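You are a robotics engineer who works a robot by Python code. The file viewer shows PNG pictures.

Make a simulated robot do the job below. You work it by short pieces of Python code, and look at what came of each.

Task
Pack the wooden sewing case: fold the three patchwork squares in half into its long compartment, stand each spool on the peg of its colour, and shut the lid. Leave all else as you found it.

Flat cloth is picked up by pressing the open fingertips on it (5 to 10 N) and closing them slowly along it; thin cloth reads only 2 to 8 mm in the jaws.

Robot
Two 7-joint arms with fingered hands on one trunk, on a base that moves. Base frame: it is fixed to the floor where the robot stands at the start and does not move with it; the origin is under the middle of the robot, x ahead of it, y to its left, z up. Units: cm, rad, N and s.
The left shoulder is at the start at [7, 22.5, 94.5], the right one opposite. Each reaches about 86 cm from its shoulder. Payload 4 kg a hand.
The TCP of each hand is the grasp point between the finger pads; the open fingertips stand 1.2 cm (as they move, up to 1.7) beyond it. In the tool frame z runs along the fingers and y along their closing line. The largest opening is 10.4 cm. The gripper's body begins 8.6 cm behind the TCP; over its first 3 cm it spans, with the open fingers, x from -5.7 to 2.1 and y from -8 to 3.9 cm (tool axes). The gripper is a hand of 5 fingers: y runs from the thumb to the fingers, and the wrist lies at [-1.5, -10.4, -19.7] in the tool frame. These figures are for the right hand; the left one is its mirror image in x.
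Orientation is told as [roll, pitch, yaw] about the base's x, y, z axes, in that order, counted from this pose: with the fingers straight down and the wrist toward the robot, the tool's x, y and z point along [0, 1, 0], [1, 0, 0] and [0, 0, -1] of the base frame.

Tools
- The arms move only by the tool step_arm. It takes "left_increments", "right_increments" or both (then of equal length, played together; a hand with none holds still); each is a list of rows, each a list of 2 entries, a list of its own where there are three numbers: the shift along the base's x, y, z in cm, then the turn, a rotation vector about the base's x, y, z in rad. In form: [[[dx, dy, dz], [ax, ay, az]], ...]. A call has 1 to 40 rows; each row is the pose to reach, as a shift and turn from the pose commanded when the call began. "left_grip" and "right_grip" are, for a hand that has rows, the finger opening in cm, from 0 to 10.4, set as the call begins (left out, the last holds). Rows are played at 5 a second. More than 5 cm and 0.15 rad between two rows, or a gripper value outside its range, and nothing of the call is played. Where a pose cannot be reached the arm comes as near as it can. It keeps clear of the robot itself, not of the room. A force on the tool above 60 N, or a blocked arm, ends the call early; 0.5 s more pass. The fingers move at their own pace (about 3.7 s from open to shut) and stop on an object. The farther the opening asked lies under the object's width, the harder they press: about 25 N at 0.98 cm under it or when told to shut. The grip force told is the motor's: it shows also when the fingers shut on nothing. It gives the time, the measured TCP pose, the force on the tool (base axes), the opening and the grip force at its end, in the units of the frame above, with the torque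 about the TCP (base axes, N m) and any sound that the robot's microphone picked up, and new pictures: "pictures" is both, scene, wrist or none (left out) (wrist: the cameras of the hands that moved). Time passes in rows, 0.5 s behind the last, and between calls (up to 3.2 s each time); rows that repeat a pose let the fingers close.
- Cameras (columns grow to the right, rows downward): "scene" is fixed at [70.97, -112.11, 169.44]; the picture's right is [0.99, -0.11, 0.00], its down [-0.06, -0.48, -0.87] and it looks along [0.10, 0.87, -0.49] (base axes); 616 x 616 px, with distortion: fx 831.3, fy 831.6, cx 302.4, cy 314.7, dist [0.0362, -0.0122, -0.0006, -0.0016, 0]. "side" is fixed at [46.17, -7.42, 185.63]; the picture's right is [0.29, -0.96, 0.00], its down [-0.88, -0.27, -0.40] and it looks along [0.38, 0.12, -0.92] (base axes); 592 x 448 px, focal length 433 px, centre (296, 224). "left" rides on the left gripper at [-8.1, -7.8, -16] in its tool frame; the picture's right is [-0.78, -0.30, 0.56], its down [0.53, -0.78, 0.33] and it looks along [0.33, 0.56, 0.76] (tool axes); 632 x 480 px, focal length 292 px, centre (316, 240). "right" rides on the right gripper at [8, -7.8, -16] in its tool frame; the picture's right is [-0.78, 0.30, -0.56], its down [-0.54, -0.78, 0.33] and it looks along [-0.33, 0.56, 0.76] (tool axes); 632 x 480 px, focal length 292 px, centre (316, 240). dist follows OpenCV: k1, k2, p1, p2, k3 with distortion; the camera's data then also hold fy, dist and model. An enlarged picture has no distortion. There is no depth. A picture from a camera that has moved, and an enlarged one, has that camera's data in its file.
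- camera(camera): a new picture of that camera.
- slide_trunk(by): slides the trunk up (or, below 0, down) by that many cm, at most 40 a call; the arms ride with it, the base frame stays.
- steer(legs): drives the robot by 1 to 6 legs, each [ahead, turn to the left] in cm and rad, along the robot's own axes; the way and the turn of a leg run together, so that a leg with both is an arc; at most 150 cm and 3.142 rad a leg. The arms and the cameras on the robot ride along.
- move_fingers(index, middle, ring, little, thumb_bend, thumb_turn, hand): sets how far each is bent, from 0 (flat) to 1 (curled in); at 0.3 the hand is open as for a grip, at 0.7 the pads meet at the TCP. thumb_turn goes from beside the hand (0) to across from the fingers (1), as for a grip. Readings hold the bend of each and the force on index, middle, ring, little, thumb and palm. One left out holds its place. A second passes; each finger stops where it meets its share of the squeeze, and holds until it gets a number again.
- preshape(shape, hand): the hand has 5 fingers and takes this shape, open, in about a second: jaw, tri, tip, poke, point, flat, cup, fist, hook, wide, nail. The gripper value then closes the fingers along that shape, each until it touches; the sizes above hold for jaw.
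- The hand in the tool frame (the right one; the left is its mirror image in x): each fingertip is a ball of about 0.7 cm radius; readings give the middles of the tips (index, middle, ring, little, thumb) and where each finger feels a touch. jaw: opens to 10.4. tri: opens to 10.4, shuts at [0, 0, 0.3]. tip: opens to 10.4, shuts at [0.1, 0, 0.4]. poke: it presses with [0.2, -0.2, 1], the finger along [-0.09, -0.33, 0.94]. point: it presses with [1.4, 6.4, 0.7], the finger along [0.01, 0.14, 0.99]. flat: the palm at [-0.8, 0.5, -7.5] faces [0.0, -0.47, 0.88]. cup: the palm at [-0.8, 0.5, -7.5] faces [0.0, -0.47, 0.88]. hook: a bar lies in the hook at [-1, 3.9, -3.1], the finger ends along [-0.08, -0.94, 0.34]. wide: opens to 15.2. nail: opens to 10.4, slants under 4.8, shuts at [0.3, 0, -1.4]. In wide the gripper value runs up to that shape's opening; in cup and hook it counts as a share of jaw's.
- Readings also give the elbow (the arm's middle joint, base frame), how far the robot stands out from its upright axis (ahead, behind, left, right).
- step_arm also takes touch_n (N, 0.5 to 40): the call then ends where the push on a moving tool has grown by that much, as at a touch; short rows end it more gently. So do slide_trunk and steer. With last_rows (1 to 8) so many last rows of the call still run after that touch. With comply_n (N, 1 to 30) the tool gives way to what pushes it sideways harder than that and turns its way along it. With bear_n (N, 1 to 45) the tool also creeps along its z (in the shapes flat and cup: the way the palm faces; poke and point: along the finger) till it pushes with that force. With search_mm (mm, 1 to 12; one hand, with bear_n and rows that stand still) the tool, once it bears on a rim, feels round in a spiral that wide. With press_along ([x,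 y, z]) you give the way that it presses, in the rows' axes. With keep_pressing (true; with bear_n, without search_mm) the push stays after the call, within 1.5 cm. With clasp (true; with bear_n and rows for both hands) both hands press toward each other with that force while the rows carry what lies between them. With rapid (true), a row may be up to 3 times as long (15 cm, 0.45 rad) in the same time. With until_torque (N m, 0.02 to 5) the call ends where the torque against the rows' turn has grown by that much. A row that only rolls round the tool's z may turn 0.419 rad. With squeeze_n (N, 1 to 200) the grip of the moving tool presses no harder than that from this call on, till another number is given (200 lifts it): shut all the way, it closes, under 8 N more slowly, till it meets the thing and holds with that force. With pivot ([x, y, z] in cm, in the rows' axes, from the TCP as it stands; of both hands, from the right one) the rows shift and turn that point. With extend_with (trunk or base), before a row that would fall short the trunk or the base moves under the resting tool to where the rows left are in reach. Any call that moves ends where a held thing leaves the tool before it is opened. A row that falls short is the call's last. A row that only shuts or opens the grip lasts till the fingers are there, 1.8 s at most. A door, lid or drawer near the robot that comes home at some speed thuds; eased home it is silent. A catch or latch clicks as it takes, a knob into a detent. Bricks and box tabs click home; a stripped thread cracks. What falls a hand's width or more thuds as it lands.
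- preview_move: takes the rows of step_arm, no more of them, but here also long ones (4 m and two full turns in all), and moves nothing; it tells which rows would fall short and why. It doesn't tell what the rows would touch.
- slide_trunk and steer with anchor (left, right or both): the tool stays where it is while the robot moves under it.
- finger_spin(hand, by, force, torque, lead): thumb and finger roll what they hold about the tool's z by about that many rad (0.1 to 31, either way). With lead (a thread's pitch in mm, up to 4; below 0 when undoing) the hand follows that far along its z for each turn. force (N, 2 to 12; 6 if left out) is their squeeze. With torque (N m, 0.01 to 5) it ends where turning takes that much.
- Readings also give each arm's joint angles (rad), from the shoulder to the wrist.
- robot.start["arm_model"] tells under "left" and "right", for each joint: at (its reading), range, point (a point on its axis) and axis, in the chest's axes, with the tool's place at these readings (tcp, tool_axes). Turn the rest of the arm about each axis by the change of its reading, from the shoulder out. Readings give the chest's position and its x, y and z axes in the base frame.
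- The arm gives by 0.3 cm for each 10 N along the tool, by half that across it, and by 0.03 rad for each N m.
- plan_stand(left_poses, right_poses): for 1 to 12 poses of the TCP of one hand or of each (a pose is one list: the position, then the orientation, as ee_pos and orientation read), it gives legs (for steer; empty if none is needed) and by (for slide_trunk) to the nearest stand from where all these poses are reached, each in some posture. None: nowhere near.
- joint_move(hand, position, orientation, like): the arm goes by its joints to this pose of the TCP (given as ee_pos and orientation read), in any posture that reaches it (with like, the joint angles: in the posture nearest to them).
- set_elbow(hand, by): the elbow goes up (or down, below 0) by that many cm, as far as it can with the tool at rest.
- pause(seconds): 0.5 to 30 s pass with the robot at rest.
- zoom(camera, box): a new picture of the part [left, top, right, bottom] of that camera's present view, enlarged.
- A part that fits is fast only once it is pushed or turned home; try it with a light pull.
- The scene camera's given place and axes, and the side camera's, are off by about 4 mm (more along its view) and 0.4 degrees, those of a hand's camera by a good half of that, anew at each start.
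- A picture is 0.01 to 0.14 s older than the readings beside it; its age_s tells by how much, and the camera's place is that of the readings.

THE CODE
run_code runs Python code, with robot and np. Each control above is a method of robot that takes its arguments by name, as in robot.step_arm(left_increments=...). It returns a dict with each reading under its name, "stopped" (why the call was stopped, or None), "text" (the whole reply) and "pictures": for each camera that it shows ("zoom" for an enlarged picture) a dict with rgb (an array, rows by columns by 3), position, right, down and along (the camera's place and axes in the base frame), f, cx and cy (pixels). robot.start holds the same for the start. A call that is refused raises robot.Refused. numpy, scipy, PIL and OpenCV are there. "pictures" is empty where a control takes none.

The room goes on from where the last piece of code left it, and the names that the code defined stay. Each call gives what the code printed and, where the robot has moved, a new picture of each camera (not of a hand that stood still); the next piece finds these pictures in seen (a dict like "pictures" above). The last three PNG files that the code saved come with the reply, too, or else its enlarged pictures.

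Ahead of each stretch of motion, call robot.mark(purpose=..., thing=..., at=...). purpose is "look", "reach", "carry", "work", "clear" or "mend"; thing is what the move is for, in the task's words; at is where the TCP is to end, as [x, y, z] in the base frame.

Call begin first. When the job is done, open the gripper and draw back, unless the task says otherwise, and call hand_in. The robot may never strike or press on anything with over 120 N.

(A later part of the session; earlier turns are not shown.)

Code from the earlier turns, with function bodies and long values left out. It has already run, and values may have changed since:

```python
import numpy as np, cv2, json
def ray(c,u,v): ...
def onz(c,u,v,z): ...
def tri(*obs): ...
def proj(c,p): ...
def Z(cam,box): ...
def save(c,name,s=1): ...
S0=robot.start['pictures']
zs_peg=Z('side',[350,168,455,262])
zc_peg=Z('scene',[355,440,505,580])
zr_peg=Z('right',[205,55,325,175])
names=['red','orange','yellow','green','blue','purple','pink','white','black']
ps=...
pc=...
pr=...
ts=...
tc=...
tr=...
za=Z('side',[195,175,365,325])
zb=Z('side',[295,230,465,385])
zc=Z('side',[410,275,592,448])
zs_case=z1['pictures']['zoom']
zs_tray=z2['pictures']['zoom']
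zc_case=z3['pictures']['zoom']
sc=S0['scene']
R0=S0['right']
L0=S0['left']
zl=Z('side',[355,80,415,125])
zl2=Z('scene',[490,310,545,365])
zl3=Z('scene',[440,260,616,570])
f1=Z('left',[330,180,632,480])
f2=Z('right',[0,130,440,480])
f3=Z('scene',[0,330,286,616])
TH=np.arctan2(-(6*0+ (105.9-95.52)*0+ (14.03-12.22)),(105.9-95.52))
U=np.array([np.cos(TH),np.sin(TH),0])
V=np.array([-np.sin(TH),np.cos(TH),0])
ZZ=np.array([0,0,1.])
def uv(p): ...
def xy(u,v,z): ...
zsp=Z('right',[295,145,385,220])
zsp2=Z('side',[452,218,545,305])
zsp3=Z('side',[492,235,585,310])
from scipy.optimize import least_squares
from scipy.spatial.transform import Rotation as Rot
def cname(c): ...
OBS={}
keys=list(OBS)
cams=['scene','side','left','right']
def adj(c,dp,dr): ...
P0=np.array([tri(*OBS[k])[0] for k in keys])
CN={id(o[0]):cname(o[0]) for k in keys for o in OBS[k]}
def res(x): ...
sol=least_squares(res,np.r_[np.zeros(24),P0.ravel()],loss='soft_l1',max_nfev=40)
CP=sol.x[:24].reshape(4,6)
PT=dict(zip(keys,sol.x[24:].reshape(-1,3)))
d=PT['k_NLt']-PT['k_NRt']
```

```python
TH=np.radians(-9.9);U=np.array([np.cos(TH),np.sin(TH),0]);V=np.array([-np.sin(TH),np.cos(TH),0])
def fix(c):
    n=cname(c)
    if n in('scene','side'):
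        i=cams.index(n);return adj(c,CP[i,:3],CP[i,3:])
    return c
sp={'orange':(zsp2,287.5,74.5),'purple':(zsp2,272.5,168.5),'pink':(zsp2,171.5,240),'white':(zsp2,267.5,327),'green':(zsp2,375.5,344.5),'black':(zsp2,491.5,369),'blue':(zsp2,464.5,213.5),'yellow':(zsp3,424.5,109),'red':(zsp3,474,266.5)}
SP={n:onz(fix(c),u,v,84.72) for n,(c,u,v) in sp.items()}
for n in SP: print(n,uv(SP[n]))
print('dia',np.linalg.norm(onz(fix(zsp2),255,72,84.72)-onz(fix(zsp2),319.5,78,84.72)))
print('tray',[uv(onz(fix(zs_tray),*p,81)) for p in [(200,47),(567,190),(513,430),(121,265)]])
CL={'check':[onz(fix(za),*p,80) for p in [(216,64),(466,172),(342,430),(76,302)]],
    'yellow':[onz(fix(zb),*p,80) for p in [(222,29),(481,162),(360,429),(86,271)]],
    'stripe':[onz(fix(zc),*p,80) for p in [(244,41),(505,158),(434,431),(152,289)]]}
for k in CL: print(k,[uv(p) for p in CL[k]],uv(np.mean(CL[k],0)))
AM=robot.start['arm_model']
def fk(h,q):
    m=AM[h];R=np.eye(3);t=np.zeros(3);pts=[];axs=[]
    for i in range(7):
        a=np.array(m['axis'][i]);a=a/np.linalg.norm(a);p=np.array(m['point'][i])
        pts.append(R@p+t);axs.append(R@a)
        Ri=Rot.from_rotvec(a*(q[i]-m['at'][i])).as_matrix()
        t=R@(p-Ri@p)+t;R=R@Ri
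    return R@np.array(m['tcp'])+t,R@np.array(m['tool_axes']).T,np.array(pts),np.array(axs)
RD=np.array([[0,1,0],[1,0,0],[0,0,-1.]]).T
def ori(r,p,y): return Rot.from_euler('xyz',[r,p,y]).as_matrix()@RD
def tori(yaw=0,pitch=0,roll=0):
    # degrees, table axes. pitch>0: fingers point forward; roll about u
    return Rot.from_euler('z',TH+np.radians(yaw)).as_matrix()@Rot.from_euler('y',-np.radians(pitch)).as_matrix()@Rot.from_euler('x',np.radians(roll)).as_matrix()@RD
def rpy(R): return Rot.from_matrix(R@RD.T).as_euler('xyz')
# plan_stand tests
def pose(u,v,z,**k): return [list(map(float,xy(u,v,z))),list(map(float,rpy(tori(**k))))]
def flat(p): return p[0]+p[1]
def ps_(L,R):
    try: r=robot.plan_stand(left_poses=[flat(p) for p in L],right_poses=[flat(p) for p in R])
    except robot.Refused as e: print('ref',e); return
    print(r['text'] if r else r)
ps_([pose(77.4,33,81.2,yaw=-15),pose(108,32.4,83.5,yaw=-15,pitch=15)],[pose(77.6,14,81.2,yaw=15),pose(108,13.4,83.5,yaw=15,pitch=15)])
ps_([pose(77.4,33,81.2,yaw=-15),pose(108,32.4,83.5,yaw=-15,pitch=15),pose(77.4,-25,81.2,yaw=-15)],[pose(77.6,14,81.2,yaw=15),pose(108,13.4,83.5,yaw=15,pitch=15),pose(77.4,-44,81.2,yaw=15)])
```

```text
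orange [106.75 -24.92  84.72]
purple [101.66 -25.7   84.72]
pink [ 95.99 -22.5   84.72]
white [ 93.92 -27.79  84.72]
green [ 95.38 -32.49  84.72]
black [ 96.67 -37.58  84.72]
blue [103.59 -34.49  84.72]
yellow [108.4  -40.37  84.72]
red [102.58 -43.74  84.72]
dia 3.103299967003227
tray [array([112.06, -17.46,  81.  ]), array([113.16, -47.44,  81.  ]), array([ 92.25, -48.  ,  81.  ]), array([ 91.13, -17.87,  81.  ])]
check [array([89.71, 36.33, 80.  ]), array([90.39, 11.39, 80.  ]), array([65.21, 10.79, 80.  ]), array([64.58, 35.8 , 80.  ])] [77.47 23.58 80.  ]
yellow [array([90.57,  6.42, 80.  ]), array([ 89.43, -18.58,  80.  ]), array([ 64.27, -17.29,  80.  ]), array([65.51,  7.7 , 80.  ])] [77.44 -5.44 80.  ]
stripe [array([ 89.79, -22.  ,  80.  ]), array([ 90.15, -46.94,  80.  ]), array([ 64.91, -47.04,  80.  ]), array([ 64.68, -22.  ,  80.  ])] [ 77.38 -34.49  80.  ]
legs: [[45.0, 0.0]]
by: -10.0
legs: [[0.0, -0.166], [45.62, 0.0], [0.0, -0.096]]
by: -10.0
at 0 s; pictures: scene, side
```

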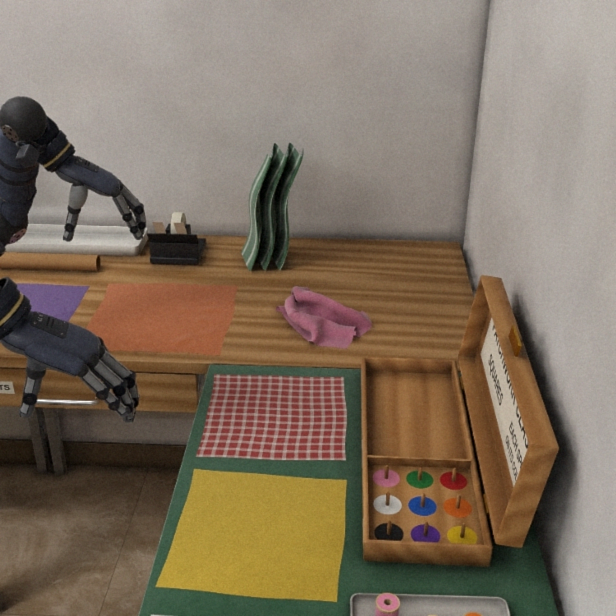

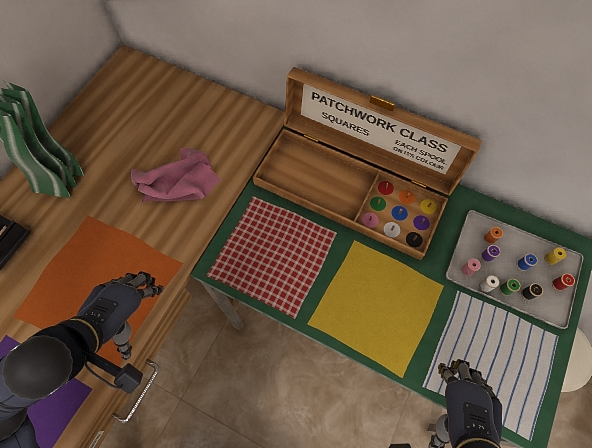

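```python
def ik(h,p,R,q0,wq=0.02):
    m=AM[h];lo,hi=np.array(m['range']).T
    mid=(lo+hi)/2;half=(hi-lo)/2
    def f(q):
        a,B,pts,_=fk(h,q)
        return np.r_[(a-p),20*Rot.from_matrix(B@R.T).as_rotvec(),0.3*((q-mid)/half)**3]
    s=least_squares(f,np.clip(q0,lo+.01,hi-.01),bounds=(lo,hi),max_nfev=60)
    q=s.x;return q,np.linalg.norm(s.fun[:6]),np.min(np.minimum(q-lo,hi-q)),fk(h,q)[2]
def tochest(st,p,R):
    u0,v0,hd,zc_=st
    Rz=Rot.from_euler('z',TH+np.radians(hd)).as_matrix()
    return Rz.T@(p-xy(u0,v0,zc_)),Rz.T@R
T=[('left',(77.5,33,81.2),dict(yaw=-15)),('right',(77.5,14,81.2),dict(yaw=15)),
   ('left',(77.5,-25,81.2),dict(yaw=-15)),('right',(77.5,-44,81.2),dict(yaw=15)),
   ('left',(77.5,-25,98),dict(yaw=-15)),('right',(77.5,14,98),dict(yaw=15)),
   ('left',(108,32.4,83.5),dict(yaw=-15,pitch=15)),('right',(108,13.4,83.5),dict(yaw=15,pitch=15)),
   ('right',(108.4,-40.4,83.5),dict()),('right',(107.5,5,85.5),dict()),('right',(107.5,5,92),dict()),
   ('left',(116,13.5,103),dict())]
for st in [(39,-2,0,104.5),(39,-2,0,112),(39,-2,0,120),(41,-2,0,114)]:
    print(st)
    for h,p,k in T:
        pc_,Rc=tochest(st,xy(*p),tori(**k))
        q,e,mg,pts=ik(h,pc_,Rc,np.array(AM[h]['at'])*[.6,1,1,1,1,.5,1])
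        print('  ',h,p,'err %.2f margin %.2f'%(e,mg),q,'elbow',pts[3]+[st[0],st[1],st[3]])
```

```text
(39, -2, 0, 104.5)
   left (77.5, 33, 81.2) err 0.01 margin 0.14 [ 0.71  1.82 -0.97  2.38  1.18 -0.69  0.57] elbow [ 42.65  52.92 110.08]
   right (77.5, 14, 81.2) err 0.00 margin 0.28 [ 1.67 -0.12 -1.75  1.89  0.97 -1.5   1.82] elbow [ 78.39 -18.65 107.31]
   left (77.5, -25, 81.2) err 0.01 margin 0.09 [ 1.59 -0.31 -1.69  1.63  0.94 -1.53  1.73] elbow [ 76.83   8.63 104.88]
   right (77.5, -44, 81.2) err 0.00 margin 0.30 [ 0.9   1.9  -1.18  2.21  1.5  -0.61  0.14] elbow [ 39.47 -56.31 110.69]
   left (77.5, -25, 98) err 0.01 margin 0.13 [ 2.14 -0.27 -1.59  1.55  1.48 -1.41  1.61] elbow [ 72.29   9.69 121.36]
   right (77.5, 14, 98) err 0.00 margin 0.34 [ 2.16 -0.07 -1.6   1.81  1.48 -1.4   1.67] elbow [ 73.31 -20.33 122.64]
   left (108, 32.4, 83.5) err 0.00 margin 1.08 [ 1.02  0.94 -0.87  1.43  1.14 -0.85  0.11] elbow [64.26 46.29 94.84]
   right (108, 13.4, 83.5) err 0.00 margin 0.29 [ 1.4  -0.11 -1.44  1.01  0.6  -1.05  1.04] elbow [ 78.12 -18.84  99.24]
   right (108.4, -40.4, 83.5) err 0.00 margin 0.92 [ 1.31  0.88 -1.15  1.22  1.14 -1.09  0.32] elbow [ 67.89 -48.71  99.4 ]
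   right (107.5, 5, 85.5) err 0.00 margin 0.38 [ 1.55 -0.02 -1.5   0.99  0.96 -1.28  1.08] elbow [ 78.91 -21.68 103.95]
   right (107.5, 5, 92) err 0.00 margin 0.37 [ 1.69 -0.04 -1.52  0.95  1.09 -1.32  1.04] elbow [ 78.65 -21.3  108.43]
   left (116, 13.5, 103) err 0.00 margin 0.54 [ 1.8   0.18 -1.32  0.57  1.2  -1.32  0.39] elbow [ 77.83  24.51 112.41]
(39, -2, 0, 112)
   left (77.5, 33, 81.2) err 0.00 margin 0.20 [ 0.37  1.73 -0.9   2.31  0.79 -0.55  0.82] elbow [ 45.85  53.34 115.79]
   right (77.5, 14, 81.2) err 0.00 margin 0.31 [ 1.34 -0.09 -1.75  1.83  0.67 -1.58  1.72] elbow [ 77.69 -19.43 104.17]
   left (77.5, -25, 81.2) err 0.01 margin 0.12 [ 1.24 -0.29 -1.67  1.57  0.61 -1.59  1.61] elbow [ 75.34   9.29 101.74]
   right (77.5, -44, 81.2) err 0.00 margin 0.36 [ 0.44  1.84 -1.03  2.15  1.16 -0.34  0.42] elbow [ 43.92 -56.78 118.82]
   left (77.5, -25, 98) err 0.01 margin 0.10 [ 1.94 -0.3  -1.65  1.62  1.27 -1.44  1.72] elbow [ 74.92   8.93 123.05]
   right (77.5, 14, 98) err 0.00 margin 0.30 [ 1.98 -0.1  -1.68  1.88  1.27 -1.41  1.78] elbow [ 75.97 -19.26 124.89]
   left (108, 32.4, 83.5) err 0.00 margin 1.15 [ 0.83  0.87 -0.76  1.36  1.06 -0.75  0.03] elbow [63.5  44.76 97.96]
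   right (108, 13.4, 83.5) err 0.00 margin 0.26 [ 1.25 -0.14 -1.43  0.93  0.44 -0.95  1.06] elbow [ 76.78 -17.94 101.96]
   right (108.4, -40.4, 83.5) err 0.00 margin 1.02 [ 1.11  0.83 -1.04  1.17  1.04 -0.99  0.3 ] elbow [ 67.46 -47.78 102.57]
   right (107.5, 5, 85.5) err 0.00 margin 0.36 [ 1.38 -0.04 -1.46  0.96  0.79 -1.22  1.09] elbow [ 78.35 -21.28 106.11]
   right (107.5, 5, 92) err 0.00 margin 0.38 [ 1.53 -0.02 -1.5   0.99  0.93 -1.28  1.09] elbow [ 78.89 -21.68 110.74]
   left (116, 13.5, 103) err 0.00 margin 0.68 [ 1.66  0.27 -1.33  0.77  1.13 -1.25  0.51] elbow [ 78.1   27.55 115.38]
(39, -2, 0, 120)
   left (77.5, 33, 81.2) err 0.00 margin 0.34 [ 0.2   1.55 -0.91  2.17  0.49 -0.51  0.95] elbow [ 47.63  53.46 118.02]
   right (77.5, 14, 81.2) err 0.00 margin 0.36 [ 0.85 -0.05 -1.57  1.71  0.22 -1.6   1.4 ] elbow [ 70.72 -20.97  98.38]
   left (77.5, -25, 81.2) err 0.01 margin 0.14 [ 0.83 -0.26 -1.55  1.45  0.2  -1.56  1.37] elbow [69.25 10.13 98.93]
   right (77.5, -44, 81.2) err 0.00 margin 0.49 [ 0.21  1.67 -0.97  2.02  0.7  -0.26  0.76] elbow [ 46.77 -57.5  121.79]
   left (77.5, -25, 98) err 0.01 margin 0.09 [ 1.65 -0.31 -1.69  1.63  0.99 -1.51  1.74] elbow [ 76.75   8.6  122.07]
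   right (77.5, 14, 98) err 0.00 margin 0.28 [ 1.72 -0.12 -1.74  1.89  1.01 -1.48  1.83] elbow [ 78.21 -18.64 124.45]
   left (108, 32.4, 83.5) err 0.00 margin 1.14 [ 0.67  0.74 -0.63  1.23  1.02 -0.66 -0.13] elbow [ 62.95  41.85 101.33]
   right (108, 13.4, 83.5) err 0.01 margin 0.19 [ 1.11 -0.21 -1.42  0.73  0.3  -0.79  1.08] elbow [ 74.64 -15.7  106.08]
   right (108.4, -40.4, 83.5) err 0.00 margin 1.02 [ 0.94  0.74 -0.91  1.05  0.94 -0.88  0.23] elbow [ 67.23 -45.57 105.97]
   right (107.5, 5, 85.5) err 0.00 margin 0.32 [ 1.22 -0.08 -1.42  0.84  0.63 -1.11  1.08] elbow [ 76.81 -19.75 109.08]
   right (107.5, 5, 92) err 0.00 margin 0.36 [ 1.35 -0.04 -1.45  0.94  0.76 -1.2   1.09] elbow [ 78.12 -21.09 113.08]
   left (116, 13.5, 103) err 0.00 margin 0.71 [ 1.5   0.31 -1.29  0.86  1.02 -1.17  0.57] elbow [ 77.98  28.65 118.42]
(41, -2, 0, 114)
   left (77.5, 33, 81.2) err 0.00 margin 0.18 [ 0.33  1.75 -0.97  2.33  0.59 -0.5   0.97] elbow [ 47.72  53.28 118.28]
   right (77.5, 14, 81.2) err 0.01 margin 0.30 [ 1.24 -0.1  -1.76  1.85  0.58 -1.63  1.73] elbow [ 78.73 -19.15 103.12]
   left (77.5, -25, 81.2) err 0.01 margin 0.11 [ 1.13 -0.29 -1.67  1.59  0.5  -1.64  1.59] elbow [ 75.92   9.15 100.46]
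   right (77.5, -44, 81.2) err 0.00 margin 0.35 [ 0.37  1.86 -1.08  2.17  0.91 -0.25  0.64] elbow [ 46.08 -56.65 121.44]
   left (77.5, -25, 98) err 0.01 margin 0.08 [ 1.9  -0.32 -1.66  1.67  1.23 -1.46  1.79] elbow [ 77.03   8.19 123.89]
   right (77.5, 14, 98) err 0.00 margin 0.27 [ 1.95 -0.13 -1.7   1.93  1.24 -1.43  1.87] elbow [ 78.17 -18.26 125.95]
   left (108, 32.4, 83.5) err 0.00 margin 1.08 [ 0.74  0.9  -0.74  1.43  1.03 -0.72  0.07] elbow [63.65 45.55 99.18]
   right (108, 13.4, 83.5) err 0.00 margin 0.29 [ 1.19 -0.11 -1.42  1.02  0.36 -0.99  1.11] elbow [ 78.29 -18.86 102.09]
   right (108.4, -40.4, 83.5) err 0.00 margin 1.04 [ 1.04  0.88 -1.02  1.26  1.01 -0.97  0.35] elbow [ 67.69 -48.9  103.58]
   right (107.5, 5, 85.5) err 0.00 margin 0.40 [ 1.34  0.   -1.47  1.06  0.74 -1.25  1.16] elbow [ 80.14 -22.51 106.62]
   right (107.5, 5, 92) err 0.00 margin 0.42 [ 1.49  0.02 -1.52  1.11  0.89 -1.3   1.17] elbow [ 80.92 -23.04 111.6 ]
   left (116, 13.5, 103) err 0.00 margin 0.76 [ 1.63  0.37 -1.37  0.97  1.12 -1.25  0.62] elbow [ 79.41  30.49 116.28]
at 0 s; pictures: none, as the robot has not moved
```

```python
from scipy.spatial.transform import Slerp
last=dict(robot.start)
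def cur(h,r=None):
    r=r or last
    return np.array(r[h+'_ee_pos'],float),ori(*r[h+'_orientation'])
def row(p0,R0_,p,R): return [[float(a) for a in (p-p0)],[float(a) for a in Rot.from_matrix(R@R0_.T).as_rotvec()]]
def virt(st,p,R):
    pc_,Rc=tochest(st,p,R);return pc_+[0,0,94.53],Rc
def prev(st,Ls,Rs):
    kw={}
    for h,S in(('left',Ls),('right',Rs)):
        if S:
            p0,R0_=cur(h);kw[h+'_increments']=[row(p0,R0_,*(virt(st,p,R) if st else (p,R))) for p,R in S]
    r=robot.preview_move(**kw);print(r['text'])
def two(u,v,z,half=9.5,yaw=15,pitch=0,roll=0):
    return (xy(u,v+half,z),tori(yaw=-yaw,pitch=pitch,roll=-roll)),(xy(u,v-half,z),tori(yaw=yaw,pitch=pitch,roll=roll))
for st in[(38,-3,0,116)]:
  for yaw in (8,12,15,20):
    print('yaw',yaw)
    for v in (23.6,-34.5):
        W=[two(77.5,v,90,yaw=yaw),two(77.5,v,81.2,yaw=yaw),two(77.5,v,96,yaw=yaw),two(90,23,96,yaw=yaw),two(107.5,23,83.5,yaw=yaw,pitch=15)]
        prev(st,[w[0] for w in W],[w[1] for w in W])
```

```text
yaw 8
every row is in reach
left fingertips at the last pose, as now bent (base frame): [[75.0, 34.1, 63.3], [75.4, 35.8, 63.2], [75.6, 37.5, 63.6], [75.0, 39.1, 65.4], [63.9, 36.3, 60.3]]
right fingertips at the last pose, as now bent (base frame): [[75.0, 17.9, 63.3], [75.4, 16.2, 63.2], [75.5, 14.5, 63.6], [75.0, 12.9, 65.4], [63.9, 15.7, 60.3]]
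every row is in reach
left fingertips at the last pose, as now bent (base frame): [[75.0, 34.1, 63.3], [75.4, 35.8, 63.2], [75.6, 37.5, 63.6], [75.0, 39.1, 65.4], [63.9, 36.3, 60.3]]
right fingertips at the last pose, as now bent (base frame): [[75.0, 17.9, 63.3], [75.4, 16.2, 63.2], [75.5, 14.5, 63.6], [75.0, 12.9, 65.4], [63.9, 15.7, 60.3]]
yaw 12
every row is in reach
left fingertips at the last pose, as now bent (base frame): [[74.9, 33.7, 63.3], [75.4, 35.4, 63.2], [75.7, 37.0, 63.6], [75.3, 38.7, 65.4], [64.0, 36.7, 60.3]]
right fingertips at the last pose, as now bent (base frame): [[74.9, 18.3, 63.3], [75.4, 16.6, 63.2], [75.6, 15.0, 63.6], [75.3, 13.3, 65.4], [64.0, 15.3, 60.3]]
every row is in reach
left fingertips at the last pose, as now bent (base frame): [[74.9, 33.7, 63.3], [75.4, 35.4, 63.2], [75.7, 37.0, 63.6], [75.3, 38.7, 65.4], [64.0, 36.7, 60.3]]
right fingertips at the last pose, as now bent (base frame): [[74.9, 18.3, 63.3], [75.4, 16.6, 63.2], [75.6, 15.0, 63.6], [75.3, 13.3, 65.4], [64.0, 15.3, 60.3]]
yaw 15
every row is in reach
left fingertips at the last pose, as now bent (base frame): [[74.8, 33.5, 63.3], [75.4, 35.1, 63.2], [75.8, 36.7, 63.6], [75.4, 38.4, 65.4], [64.0, 37.0, 60.3]]
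right fingertips at the last pose, as now bent (base frame): [[74.8, 18.6, 63.3], [75.4, 16.9, 63.2], [75.7, 15.3, 63.6], [75.4, 13.7, 65.4], [64.0, 15.0, 60.3]]
every row is in reach
left fingertips at the last pose, as now bent (base frame): [[74.8, 33.5, 63.3], [75.4, 35.1, 63.2], [75.8, 36.7, 63.6], [75.4, 38.4, 65.4], [64.0, 37.0, 60.3]]
right fingertips at the last pose, as now bent (base frame): [[74.8, 18.6, 63.3], [75.4, 16.9, 63.2], [75.7, 15.3, 63.6], [75.4, 13.7, 65.4], [64.0, 15.0, 60.3]]
yaw 20
every row is in reach
left fingertips at the last pose, as now bent (base frame): [[74.6, 33.0, 63.3], [75.3, 34.6, 63.2], [75.9, 36.2, 63.6], [75.7, 37.8, 65.4], [64.2, 37.4, 60.3]]
right fingertips at the last pose, as now bent (base frame): [[74.6, 19.0, 63.3], [75.3, 17.5, 63.2], [75.8, 15.8, 63.6], [75.7, 14.2, 65.4], [64.2, 14.6, 60.3]]
every row is in reach
left fingertips at the last pose, as now bent (base frame): [[74.6, 33.0, 63.3], [75.3, 34.6, 63.2], [75.9, 36.2, 63.6], [75.7, 37.8, 65.4], [64.2, 37.4, 60.3]]
right fingertips at the last pose, as now bent (base frame): [[74.6, 19.0, 63.3], [75.3, 17.5, 63.2], [75.8, 15.8, 63.6], [75.7, 14.2, 65.4], [64.2, 14.6, 60.3]]
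at 0 s; pictures: scene, side
```

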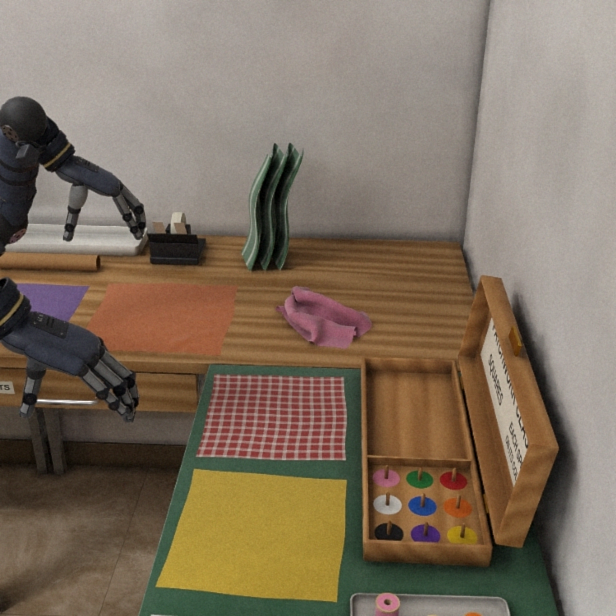

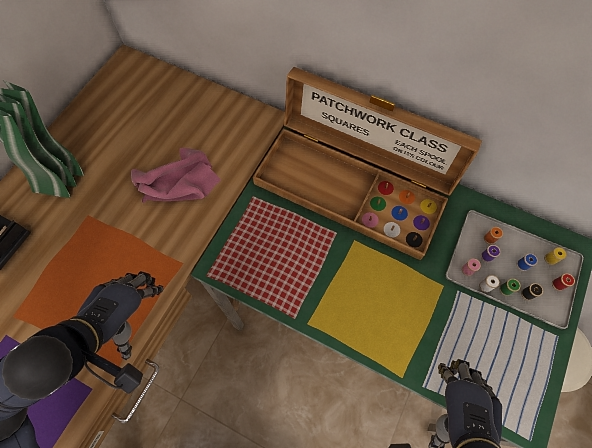

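```python
st=(38,-3,0,116)
for half,yaw in [(9.5,0),(7,0),(4,0),(1,0)]:
    W=[two(77.5,0,90,half=half,yaw=yaw)];print(half,yaw)
    prev(st,[w[0] for w in W],[w[1] for w in W])
zh=Z('side',[0,255,200,420])
p,R=cur('left');print(proj(zh,p+R@[-8.1,-7.8,-16]))
zh2=Z('scene',[0,250,200,450]);zh3=Z('scene',[0,70,200,270])
```

```text
9.5 0
every row is in reach
left fingertips at the last pose, as now bent (base frame): [[45.3, 11.9, 68.2], [45.4, 13.6, 68.1], [45.5, 15.3, 68.5], [45.2, 16.8, 70.4], [33.6, 12.5, 68.3]]
right fingertips at the last pose, as now bent (base frame): [[45.3, -5.9, 68.3], [45.4, -7.6, 68.2], [45.4, -9.3, 68.6], [45.2, -10.8, 70.5], [33.6, -6.5, 68.3]]
7 0
every row is in reach
left fingertips at the last pose, as now bent (base frame): [[45.3, 9.4, 68.2], [45.4, 11.1, 68.1], [45.5, 12.8, 68.5], [45.2, 14.3, 70.4], [33.6, 10.0, 68.3]]
right fingertips at the last pose, as now bent (base frame): [[45.3, -3.4, 68.3], [45.4, -5.1, 68.2], [45.4, -6.8, 68.6], [45.2, -8.3, 70.5], [33.6, -4.0, 68.3]]
4 0
every row is in reach
left fingertips at the last pose, as now bent (base frame): [[45.3, 6.4, 68.2], [45.4, 8.1, 68.1], [45.5, 9.8, 68.5], [45.2, 11.3, 70.4], [33.6, 7.0, 68.3]]
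right fingertips at the last pose, as now bent (base frame): [[45.3, -0.4, 68.3], [45.4, -2.1, 68.2], [45.4, -3.8, 68.6], [45.2, -5.3, 70.5], [33.6, -1.0, 68.3]]
1 0
left hand would fall short: row 1 (row 1: the arm would meet the other arm; short by 2.3 cm and 0.0 rad; another posture of the arm reaches the last pose; with extend_with the robot looks for a place from which the rows are in reach)
right hand would fall short: row 1 (row 1: the arm would meet the other arm; short by 3.4 cm and 0.0 rad; another posture of the arm reaches the last pose; with extend_with the robot looks for a place from which the rows are in reach)
left fingertips at the last pose, as now bent (base frame): [[45.3, 3.4, 68.2], [45.4, 5.1, 68.1], [45.5, 6.8, 68.5], [45.2, 8.3, 70.4], [33.6, 4.0, 68.3]]
right fingertips at the last pose, as now bent (base frame): [[45.3, 2.6, 68.3], [45.4, 0.9, 68.2], [45.4, -0.8, 68.6], [45.2, -2.3, 70.5], [33.6, 2.0, 68.3]]
[355.79 313.96]
at 0 s; pictures: scene, side, 036_zoom.png, 037_zoom.png, 038_zoom.png
```

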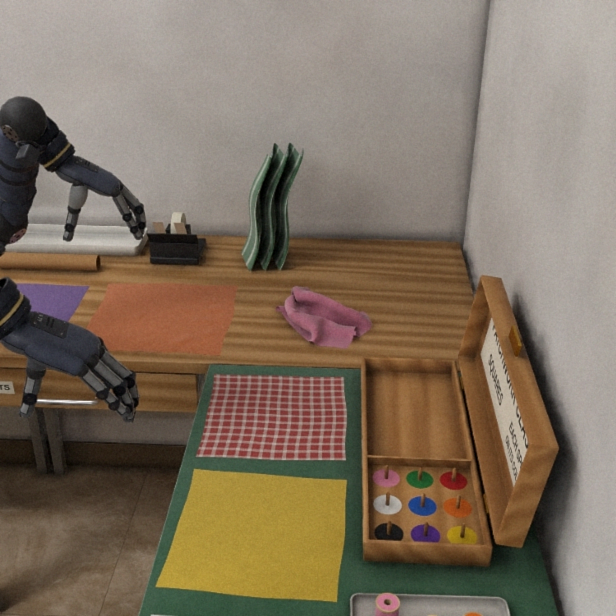

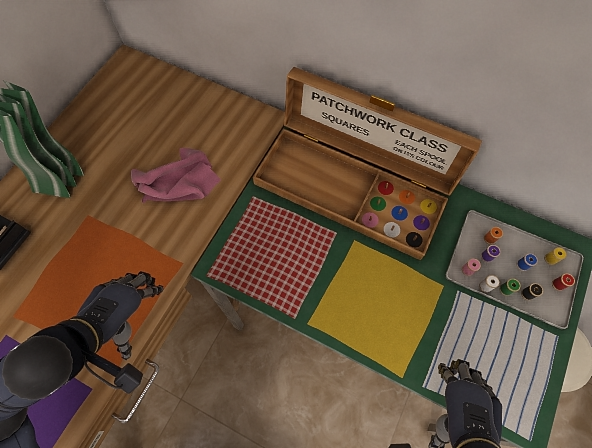

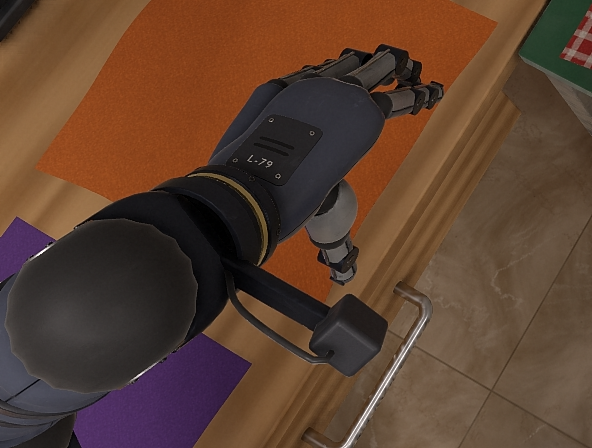

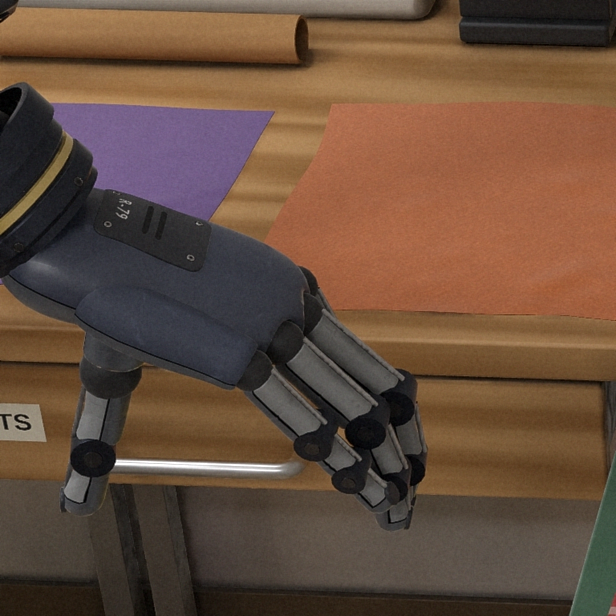

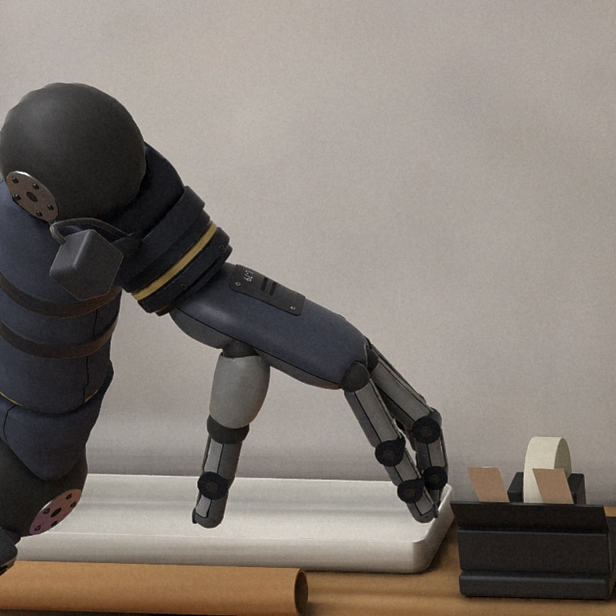

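```python
def onv(c,a,b,v):
    o,d=ray(c,a,b);return o+d*(v-o@V)/(d@V)
def onu(c,a,b,u):
    o,d=ray(c,a,b);return o+d*(u-o@U)/(d@U)
print('floor long',uv(onv(fix(zl3),200,224,37.3)),uv(onv(fix(zl3),200,199,37.3)))
def show(r,hs=('left','right'),tips=False):
    global last
    last={**last,**r}
    print('t',r['time'],'stopped',r['stopped'])
    for h in hs:
        p,R=cur(h);e=Rot.from_matrix(Rot.from_euler('z',-TH).as_matrix()@R@RD.T).as_euler('xyz',degrees=True)
        print(' ',h,'uvz',uv(p),'rpy',e,'F',r[h+'_force'],'w',r[h+'_grip_width'],'gf',r[h+'_gripper_force'],'ff',r[h+'_finger forces'],'elb',uv(r[h+'_elbow']))
        if tips: print('    tips',r[h+'_fingertips'],'q',r[h+'_joint angles'])
robot.mark(purpose='reach',thing='patchwork squares',at=[float(a) for a in xy(77.5,33,81.2)])
r=robot.slide_trunk(by=20,anchor='both');show(r,tips=True);print(r['chest position'])
r=robot.steer(legs=[[12,-0.37],[24,0.14]]);show(r);print(r['text'])
```

```text
floor long [102.25  37.3   80.91] [102.07  37.3   83.78]
t 3.6 stopped None
  left uvz [ 47.8   31.07 110.97] rpy [0.   0.11 9.9 ] F [1.5, 0.0, 1.4] w 10.36 gf 0.0 ff [0.0, 0.1, 0.0, 0.0, 0.1, 0.1] elb [ 20.12  51.63 115.3 ]
    tips [[-0.69, 5.79, 0.23], [1.13, 5.87, 0.29], [2.81, 6.05, -0.05], [4.29, 5.69, -1.95], [-0.03, -5.89, 0.19]] q [1.562, 0.904, -1.011, 1.977, 1.22, -1.735, 0.932]
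  right uvz [ 58.04 -18.96 111.28] rpy [0.  0.  9.9] F [0.1, 0.3, -1.3] w 10.36 gf 0.2 ff [0.2, 0.0, 0.0, 0.1, 0.1, 0.0] elb [ 34.22 -44.28 114.  ]
    tips [[0.67, 5.76, 0.28], [-1.12, 5.93, 0.39], [-2.81, 5.87, 0.0], [-4.34, 5.69, -1.89], [0.02, -5.88, 0.15]] q [1.48, 1.004, -0.904, 1.89, 1.222, -1.696, 0.735]
[0.05, 0.0, 114.46]
t 7.1 stopped None
  left uvz [ 89.07  16.57 111.14] rpy [ 0.    0.   -2.99] F [1.1, 0.0, 0.2] w 10.36 gf 0.1 ff [0.0, 0.0, 0.0, 0.1, 0.0, 0.1] elb [ 66.75  42.71 115.4 ]
  right uvz [ 87.91 -34.52 111.4 ] rpy [ 0.    0.   -2.88] F [-1.0, 0.3, -1.1] w 10.36 gf 0.0 ff [0.0, 0.0, 0.1, 0.1, 0.1, 0.0] elb [ 59.14 -53.83 114.  ]
time: 7.1
left_ee_pos: [90.59, 1.01, 111.14]
left_orientation: [0.0, 0.0, -0.225]
left_force: [1.1, 0.0, 0.2]
left_moment: [0.04, 0.12, -0.08]
left_grip_width: 10.36
left_gripper_force: 0.1
left_shape: jaw
left_bend: [0.3, 0.3, 0.3, 0.3, 0.3, 0.97]
left_finger forces: [0.0, 0.0, 0.0, 0.1, 0.0, 0.1]
left_fingertips: [[-0.69, 5.79, 0.23], [1.13, 5.87, 0.29], [2.81, 6.05, -0.05], [4.29, 5.69, -1.95], [-0.03, -5.89, 0.19]]
left_joint angles: [1.564, 0.904, -1.011, 1.974, 1.22, -1.737, 0.93]
left_elbow: [73.1, 30.6, 115.4]
right_ee_pos: [80.67, -49.12, 111.4]
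right_orientation: [0.0, 0.0, -0.223]
right_force: [-1.0, 0.3, -1.1]
right_moment: [-0.06, -0.32, -0.12]
right_grip_width: 10.36
right_gripper_force: 0.0
right_shape: jaw
right_bend: [0.3, 0.3, 0.3, 0.3, 0.3, 0.97]
right_finger forces: [0.0, 0.0, 0.1, 0.1, 0.1, 0.0]
right_fingertips: [[0.67, 5.76, 0.28], [-1.12, 5.93, 0.39], [-2.81, 5.87, 0.0], [-4.34, 5.69, -1.89], [0.02, -5.88, 0.15]]
right_joint angles: [1.482, 1.002, -0.904, 1.888, 1.222, -1.698, 0.735]
right_elbow: [49.0, -63.2, 114.0]
trunk travel left (down, up): [-64.0, 30.0]
robot x, y, heading: [34.62, -9.07, -0.227]
stands out: [62.0, 27.0, 55.0, 57.0]
chest position: [34.52, -9.18, 114.46]
chest axes: [[0.9749, -0.2227, 0.0004], [0.2227, 0.9749, 0.0], [-0.0004, 0.0001, 1.0]]
at 7 s; pictures: scene, right, left, side
```

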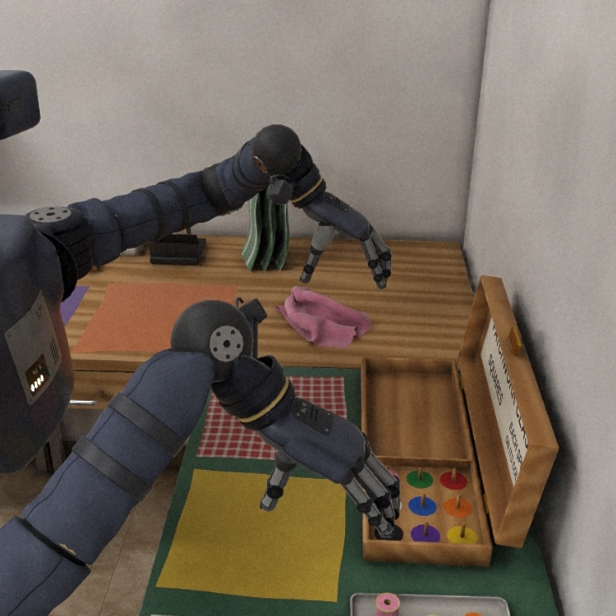

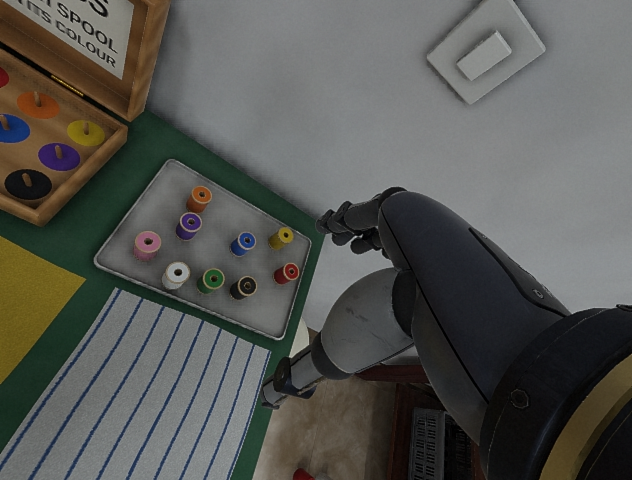

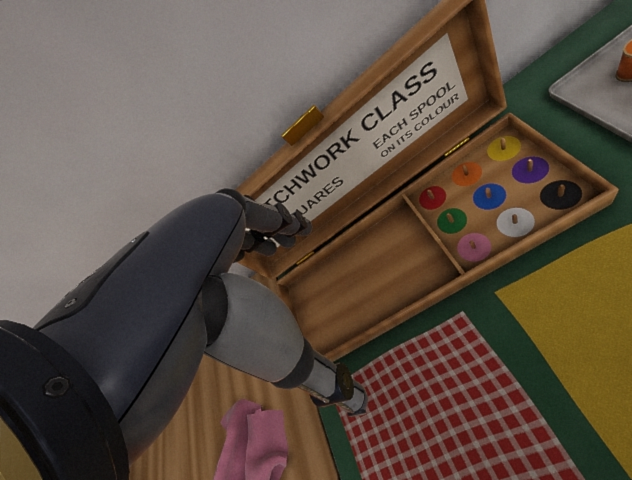

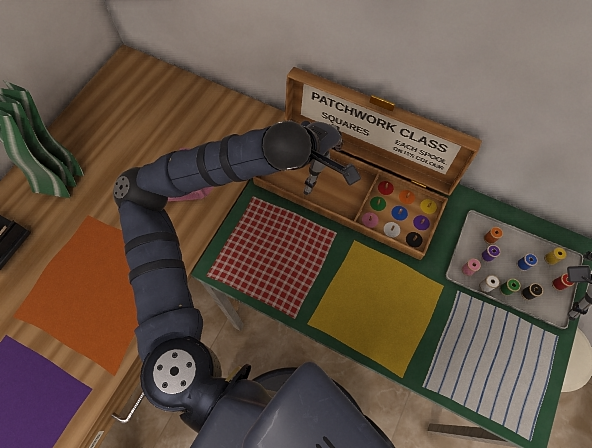

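```python
S1=dict(seen)
r1_sp=Z('right',[125,170,310,310]);l1_peg=Z('left',[410,125,595,270]);r1_peg=Z('right',[0,70,150,230])
for v in (23.6,-5.4,-34.5):
    W=[two(77.5,v,90,yaw=11),two(77.5,v,81.2,yaw=11),two(77.5,v,96,yaw=11),two(90,23,96,yaw=11),two(107.5,23,83.5,yaw=11,pitch=15)]
    prev(None,[w[0] for w in W],[w[1] for w in W])
prev(None,None,[(xy(108.4,-40.4,90),tori()),(xy(108.4,-40.4,83),tori()),(xy(107.5,5,92),tori()),(xy(107.5,5,85),tori()),(xy(107.5,5,85),tori(yaw=30))])
prev(None,[(xy(116,13.5,108),tori()),(xy(116,13.5,103),tori()),(xy(118,13.5,103),tori(pitch=20))],None)
```

```text
right hand would fall short: row 5 (row 5: the arm would meet the robot's body; short by 2.6 cm and 0.035 rad; the last pose is in reach with the trunk moved by -10.0 cm; with extend_with the robot looks for a place from which the rows are in reach)
left fingertips at the last pose, as now bent (base frame): [[116.6, 10.9, 84.7], [117.3, 12.5, 84.6], [117.9, 14.1, 85.0], [117.7, 15.8, 86.8], [106.3, 15.5, 81.8]]
right fingertips at the last pose, as now bent (base frame): [[113.9, -4.5, 84.7], [114.1, -6.2, 84.6], [114.0, -7.9, 85.0], [113.3, -9.4, 86.8], [102.6, -5.3, 81.8]]
right hand would fall short: row 5 (row 5: the arm would meet the robot's body; short by 2.6 cm and 0.035 rad; the last pose is in reach with the trunk moved by -10.0 cm; with extend_with the robot looks for a place from which the rows are in reach)
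left fingertips at the last pose, as now bent (base frame): [[116.6, 10.9, 84.7], [117.3, 12.5, 84.6], [117.9, 14.1, 85.0], [117.7, 15.8, 86.8], [106.3, 15.5, 81.8]]
right fingertips at the last pose, as now bent (base frame): [[113.9, -4.5, 84.7], [114.1, -6.2, 84.6], [114.0, -7.9, 85.0], [113.3, -9.4, 86.8], [102.6, -5.3, 81.8]]
right hand would fall short: row 5 (row 5: the arm would meet the robot's body; short by 2.6 cm and 0.035 rad; the last pose is in reach with the trunk moved by -10.0 cm; with extend_with the robot looks for a place from which the rows are in reach)
left fingertips at the last pose, as now bent (base frame): [[116.6, 10.9, 84.7], [117.3, 12.5, 84.6], [117.9, 14.1, 85.0], [117.7, 15.8, 86.8], [106.3, 15.5, 81.8]]
right fingertips at the last pose, as now bent (base frame): [[113.9, -4.5, 84.7], [114.1, -6.2, 84.6], [114.0, -7.9, 85.0], [113.3, -9.4, 86.8], [102.6, -5.3, 81.8]]
every row is in reach
right fingertips at the last pose, as now bent (base frame): [[112.0, -11.0, 84.7], [112.7, -12.6, 84.6], [113.3, -14.2, 85.0], [113.6, -15.7, 86.9], [101.3, -15.6, 84.8]]
every row is in reach
left fingertips at the last pose, as now bent (base frame): [[124.0, -8.5, 104.7], [124.4, -6.9, 104.6], [124.6, -5.2, 105.0], [124.0, -3.6, 106.7], [113.2, -6.1, 100.8]]
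at 7 s; pictures: scene, side, 043_zoom.png, 044_zoom.png, 045_zoom.png
```

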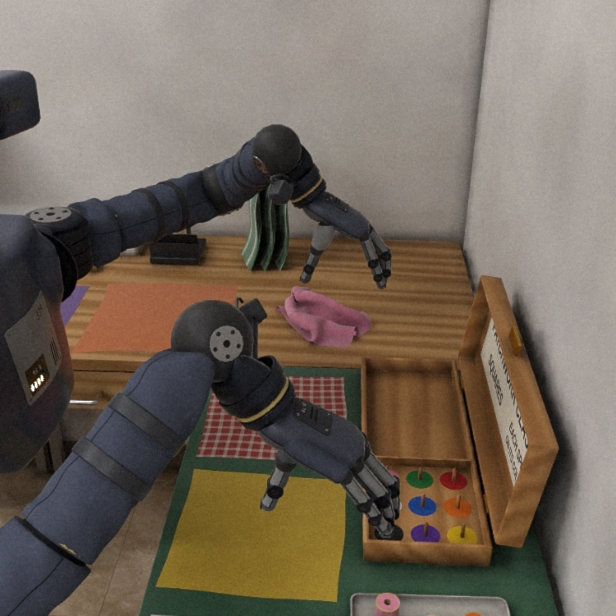

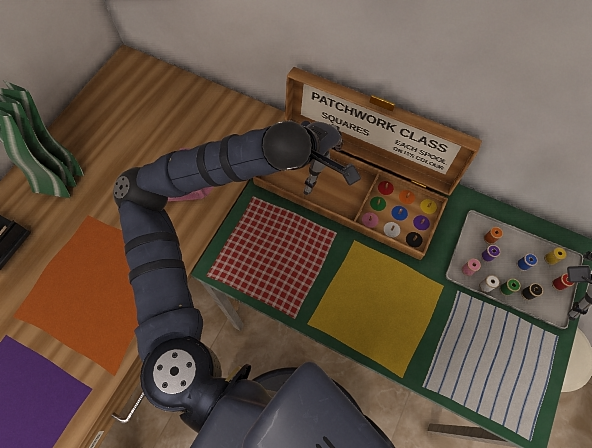

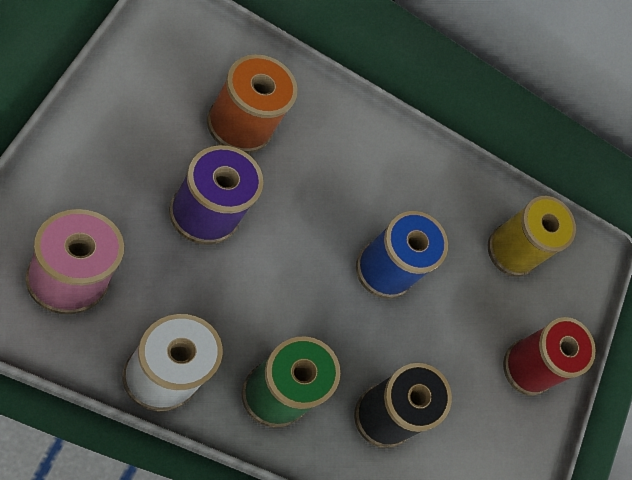

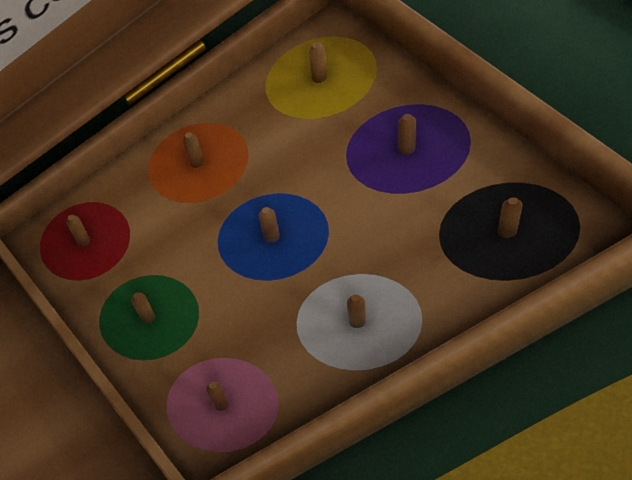

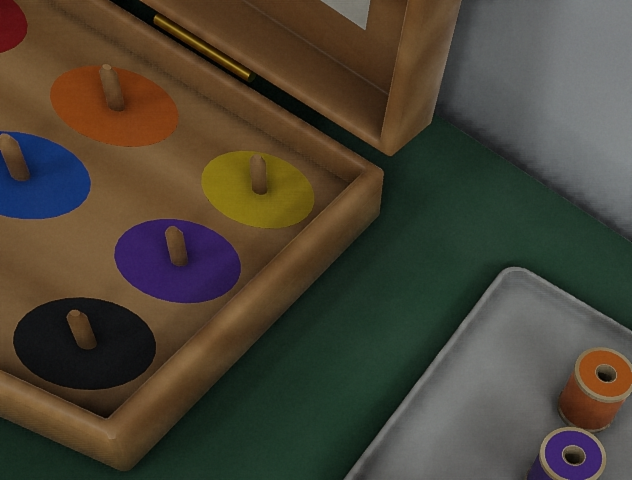

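```python
def virt(st,p,R):
    pc_,Rc=tochest(st,p,R);A=np.array(last['chest axes']).T
    return A@pc_+np.array(last['chest position']),A@Rc
def prev(st,Ls,Rs):
    kw={}
    for h,S in(('left',Ls),('right',Rs)):
        if S:
            p0,R0_=cur(h);kw[h+'_increments']=[row(p0,R0_,*(virt(st,p,R) if st else (p,R))) for p,R in S]
    r=robot.preview_move(**kw);print('\n'.join(l for l in r['text'].split('\n') if 'fingertips' not in l))
for st in [(39.7,-3,0,114.5),(40.7,-3,0,114.5),(40.7,-3,2,114.5)]:
  print(st)
  for v in (23.6,-34.5):
    W=[two(77.5,v,90,yaw=11),two(77.5,v,81.2,yaw=11),two(77.5,v,96,yaw=11),two(90,23,96,yaw=11),two(108.5,23,83,yaw=11,pitch=10)]
    prev(st,[w[0] for w in W],[w[1] for w in W])
  prev(st,None,[(xy(108.4,-40.4,90),tori()),(xy(108.4,-40.4,83),tori()),(xy(107.5,5,92),tori()),(xy(107.5,5,85),tori()),(xy(107.5,5,85),tori(yaw=30))])
# chest front from the scene picture
print([uv(onv(fix(seen['scene']),*p,-3)) for p in [(73,385),(58,280),(20,470)]])
```

```text
(39.7, -3, 0, 114.5)
every row is in reach
every row is in reach
every row is in reach
(40.7, -3, 0, 114.5)
every row is in reach
every row is in reach
every row is in reach
(40.7, -3, 2, 114.5)
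every row is in reach
right hand would fall short: row 4 (row 4: joint 4 at its end (1 is at the shoulder); short by 42.9 cm and 0.0 rad; another posture of the arm reaches the last pose; with extend_with the robot looks for a place from which the rows are in reach)
every row is in reach
[array([ 51.65,  -3.  , 103.42]), array([ 51.92,  -3.  , 119.96]), array([41.55, -3.  , 87.71])]
at 7 s; pictures: scene, side
```

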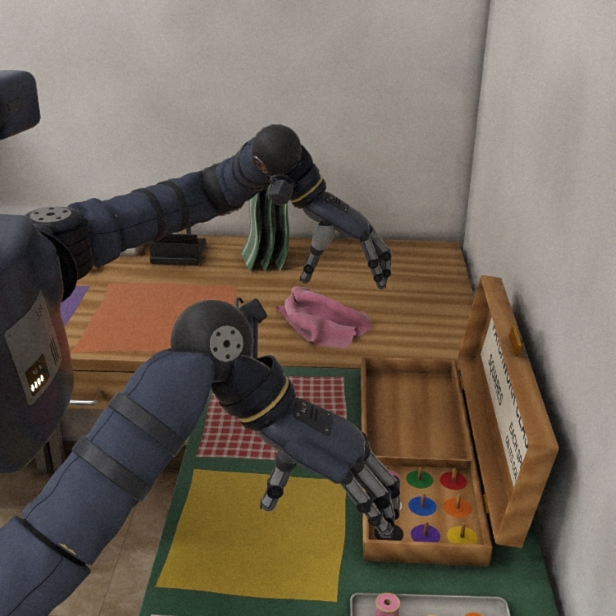

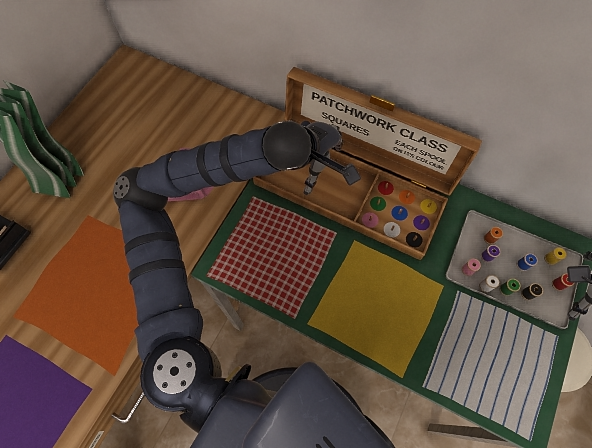

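```python
from scipy.interpolate import PchipInterpolator
def build(paths,vmax=3.6,wmax=0.11,ease=True,nmin=2,start=None,hold=0):
    """paths: {hand:[(p,R),...]} same number of waypoints; smooth path from the present pose"""
    hs=list(paths);P={};Q={};S={}
    for h in hs:
        p0,R0_=(start or {}).get(h) or cur(h);S[h]=(p0,R0_)
        P[h]=np.array([p0]+[w[0] for w in paths[h]])
        Q[h]=np.array([np.zeros(3)]+[Rot.from_matrix(w[1]@R0_.T).as_rotvec() for w in paths[h]])
    seg=np.max([np.maximum(np.linalg.norm(np.diff(P[h],axis=0),axis=1)/vmax,np.linalg.norm(np.diff(Q[h],axis=0),axis=1)/wmax) for h in hs],axis=0)+1e-3
    t=np.r_[0,np.cumsum(seg)]
    F={h:(PchipInterpolator(t,P[h]),PchipInterpolator(t,Q[h])) for h in hs}
    tt=np.linspace(0,t[-1],400)
    d=np.max([np.maximum(np.linalg.norm(np.diff(F[h][0](tt),axis=0),axis=1)/vmax,np.linalg.norm(np.diff(F[h][1](tt),axis=0),axis=1)/wmax) for h in hs],axis=0)+1e-9
    s=np.r_[0,np.cumsum(d)];L=s[-1]
    n=max(nmin,int(np.ceil(L+(2 if ease else 0))))
    w=np.ones(n)
    if ease and n>=4: w[0]=.35;w[1]=.75;w[-1]=.3;w[-2]=.65
    ts_=np.interp(np.cumsum(w)/w.sum()*L,s,tt)
    out={}
    for h in hs:
        rows=[[[float(a) for a in F[h][0](x)-S[h][0]],[float(a) for a in F[h][1](x)]] for x in ts_]
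        out[h+'_increments']=rows+[rows[-1]]*hold
    return out
def go(paths,vmax=3.6,wmax=0.11,ease=True,nmin=2,hold=0,check=True,start=None,tips=False,**kw):
    inc=build(paths,vmax,wmax,ease,nmin,start,hold)
    if check:
        t=robot.preview_move(**inc)['text']
        if 'every row is in reach' not in t: print(t);raise RuntimeError('out of reach')
    r=robot.step_arm(**inc,**kw);show(r,hs=list(paths),tips=tips);return r
def mark(p,t,at): robot.mark(purpose=p,thing=t,at=[round(float(a),1) for a in at])
def pinchposes(name,z,half=9.7,yaw=11):
    c=[uv(p) for p in CL[name]];mL=(c[0]+c[3])/2;mR=(c[1]+c[2])/2;m=(mL+mR)/2
    d=(mL-mR)/np.linalg.norm(mL-mR);a=np.degrees(np.arctan2(-d[0],d[1]))
    pl=m+half*d;pr_=m-half*d
    return (xy(pl[0],pl[1],z),tori(yaw=a-yaw)),(xy(pr_[0],pr_[1],z),tori(yaw=a+yaw))
Lp,Rp=pinchposes('yellow',81.2)
mark('reach','yellow patchwork square',Rp[0])
r=robot.steer(legs=[[4.3,0.052]]);show(r);print(r['robot x, y, heading'],uv(r['chest position']))
L1,R1=pinchposes('yellow',90);L2,R2=pinchposes('yellow',83.3)
r=go({'left':[L1,L2],'right':[R1,R2]},left_grip=5,right_grip=5,tips=True)
```

```text
t 8.6 stopped None
  left uvz [ 92.31  19.29 111.14] rpy [0.  0.  0.1] F [0.3, -0.1, 0.2] w 10.36 gf 0.1 ff [0.0, 0.1, 0.0, 0.0, 0.1, 0.0] elb [ 68.63  44.16 115.4 ]
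  right uvz [ 93.91 -31.78 111.4 ] rpy [0.   0.   0.22] F [0.8, 0.5, 0.0] w 10.36 gf 0.0 ff [0.0, 0.0, 0.1, 0.1, 0.1, 0.0] elb [ 66.23 -52.6  114.  ]
[38.76, -10.06, -0.171] [ 39.94  -3.25 114.46]
right hand would fall short: row 8, 9, 10, 11, 12, 13, 14 (row 8: joint 4 at its end (1 is at the shoulder); short by 0.5 cm and 0.0 rad; another posture of the arm reaches the last pose; with extend_with the robot looks for a place from which the rows are in reach)
left fingertips at the last pose, as now bent (base frame): [[82.6, -12.1, 83.0], [83.4, -10.6, 82.9], [84.1, -9.0, 83.3], [84.5, -7.5, 85.2], [72.1, -6.8, 83.1]]
right fingertips at the last pose, as now bent (base frame): [[79.1, -27.7, 83.0], [79.2, -29.4, 82.9], [79.1, -31.1, 83.3], [78.9, -32.6, 85.2], [67.4, -28.0, 83.1]]
Traceback (most recent call last):
  File "code15", line 41, in <module>
    r=go({'left':[L1,L2],'right':[R1,R2]},left_grip=5,right_grip=5,tips=True)
  File "code15", line 29, in go
    if 'every row is in reach' not in t: print(t);raise RuntimeError('out of reach')
                                                  ^^^^^^^^^^^^^^^^^^^^^^^^^^^^^^^^^^
RuntimeError: out of reach
at 9 s; pictures: scene, right, left, side
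```

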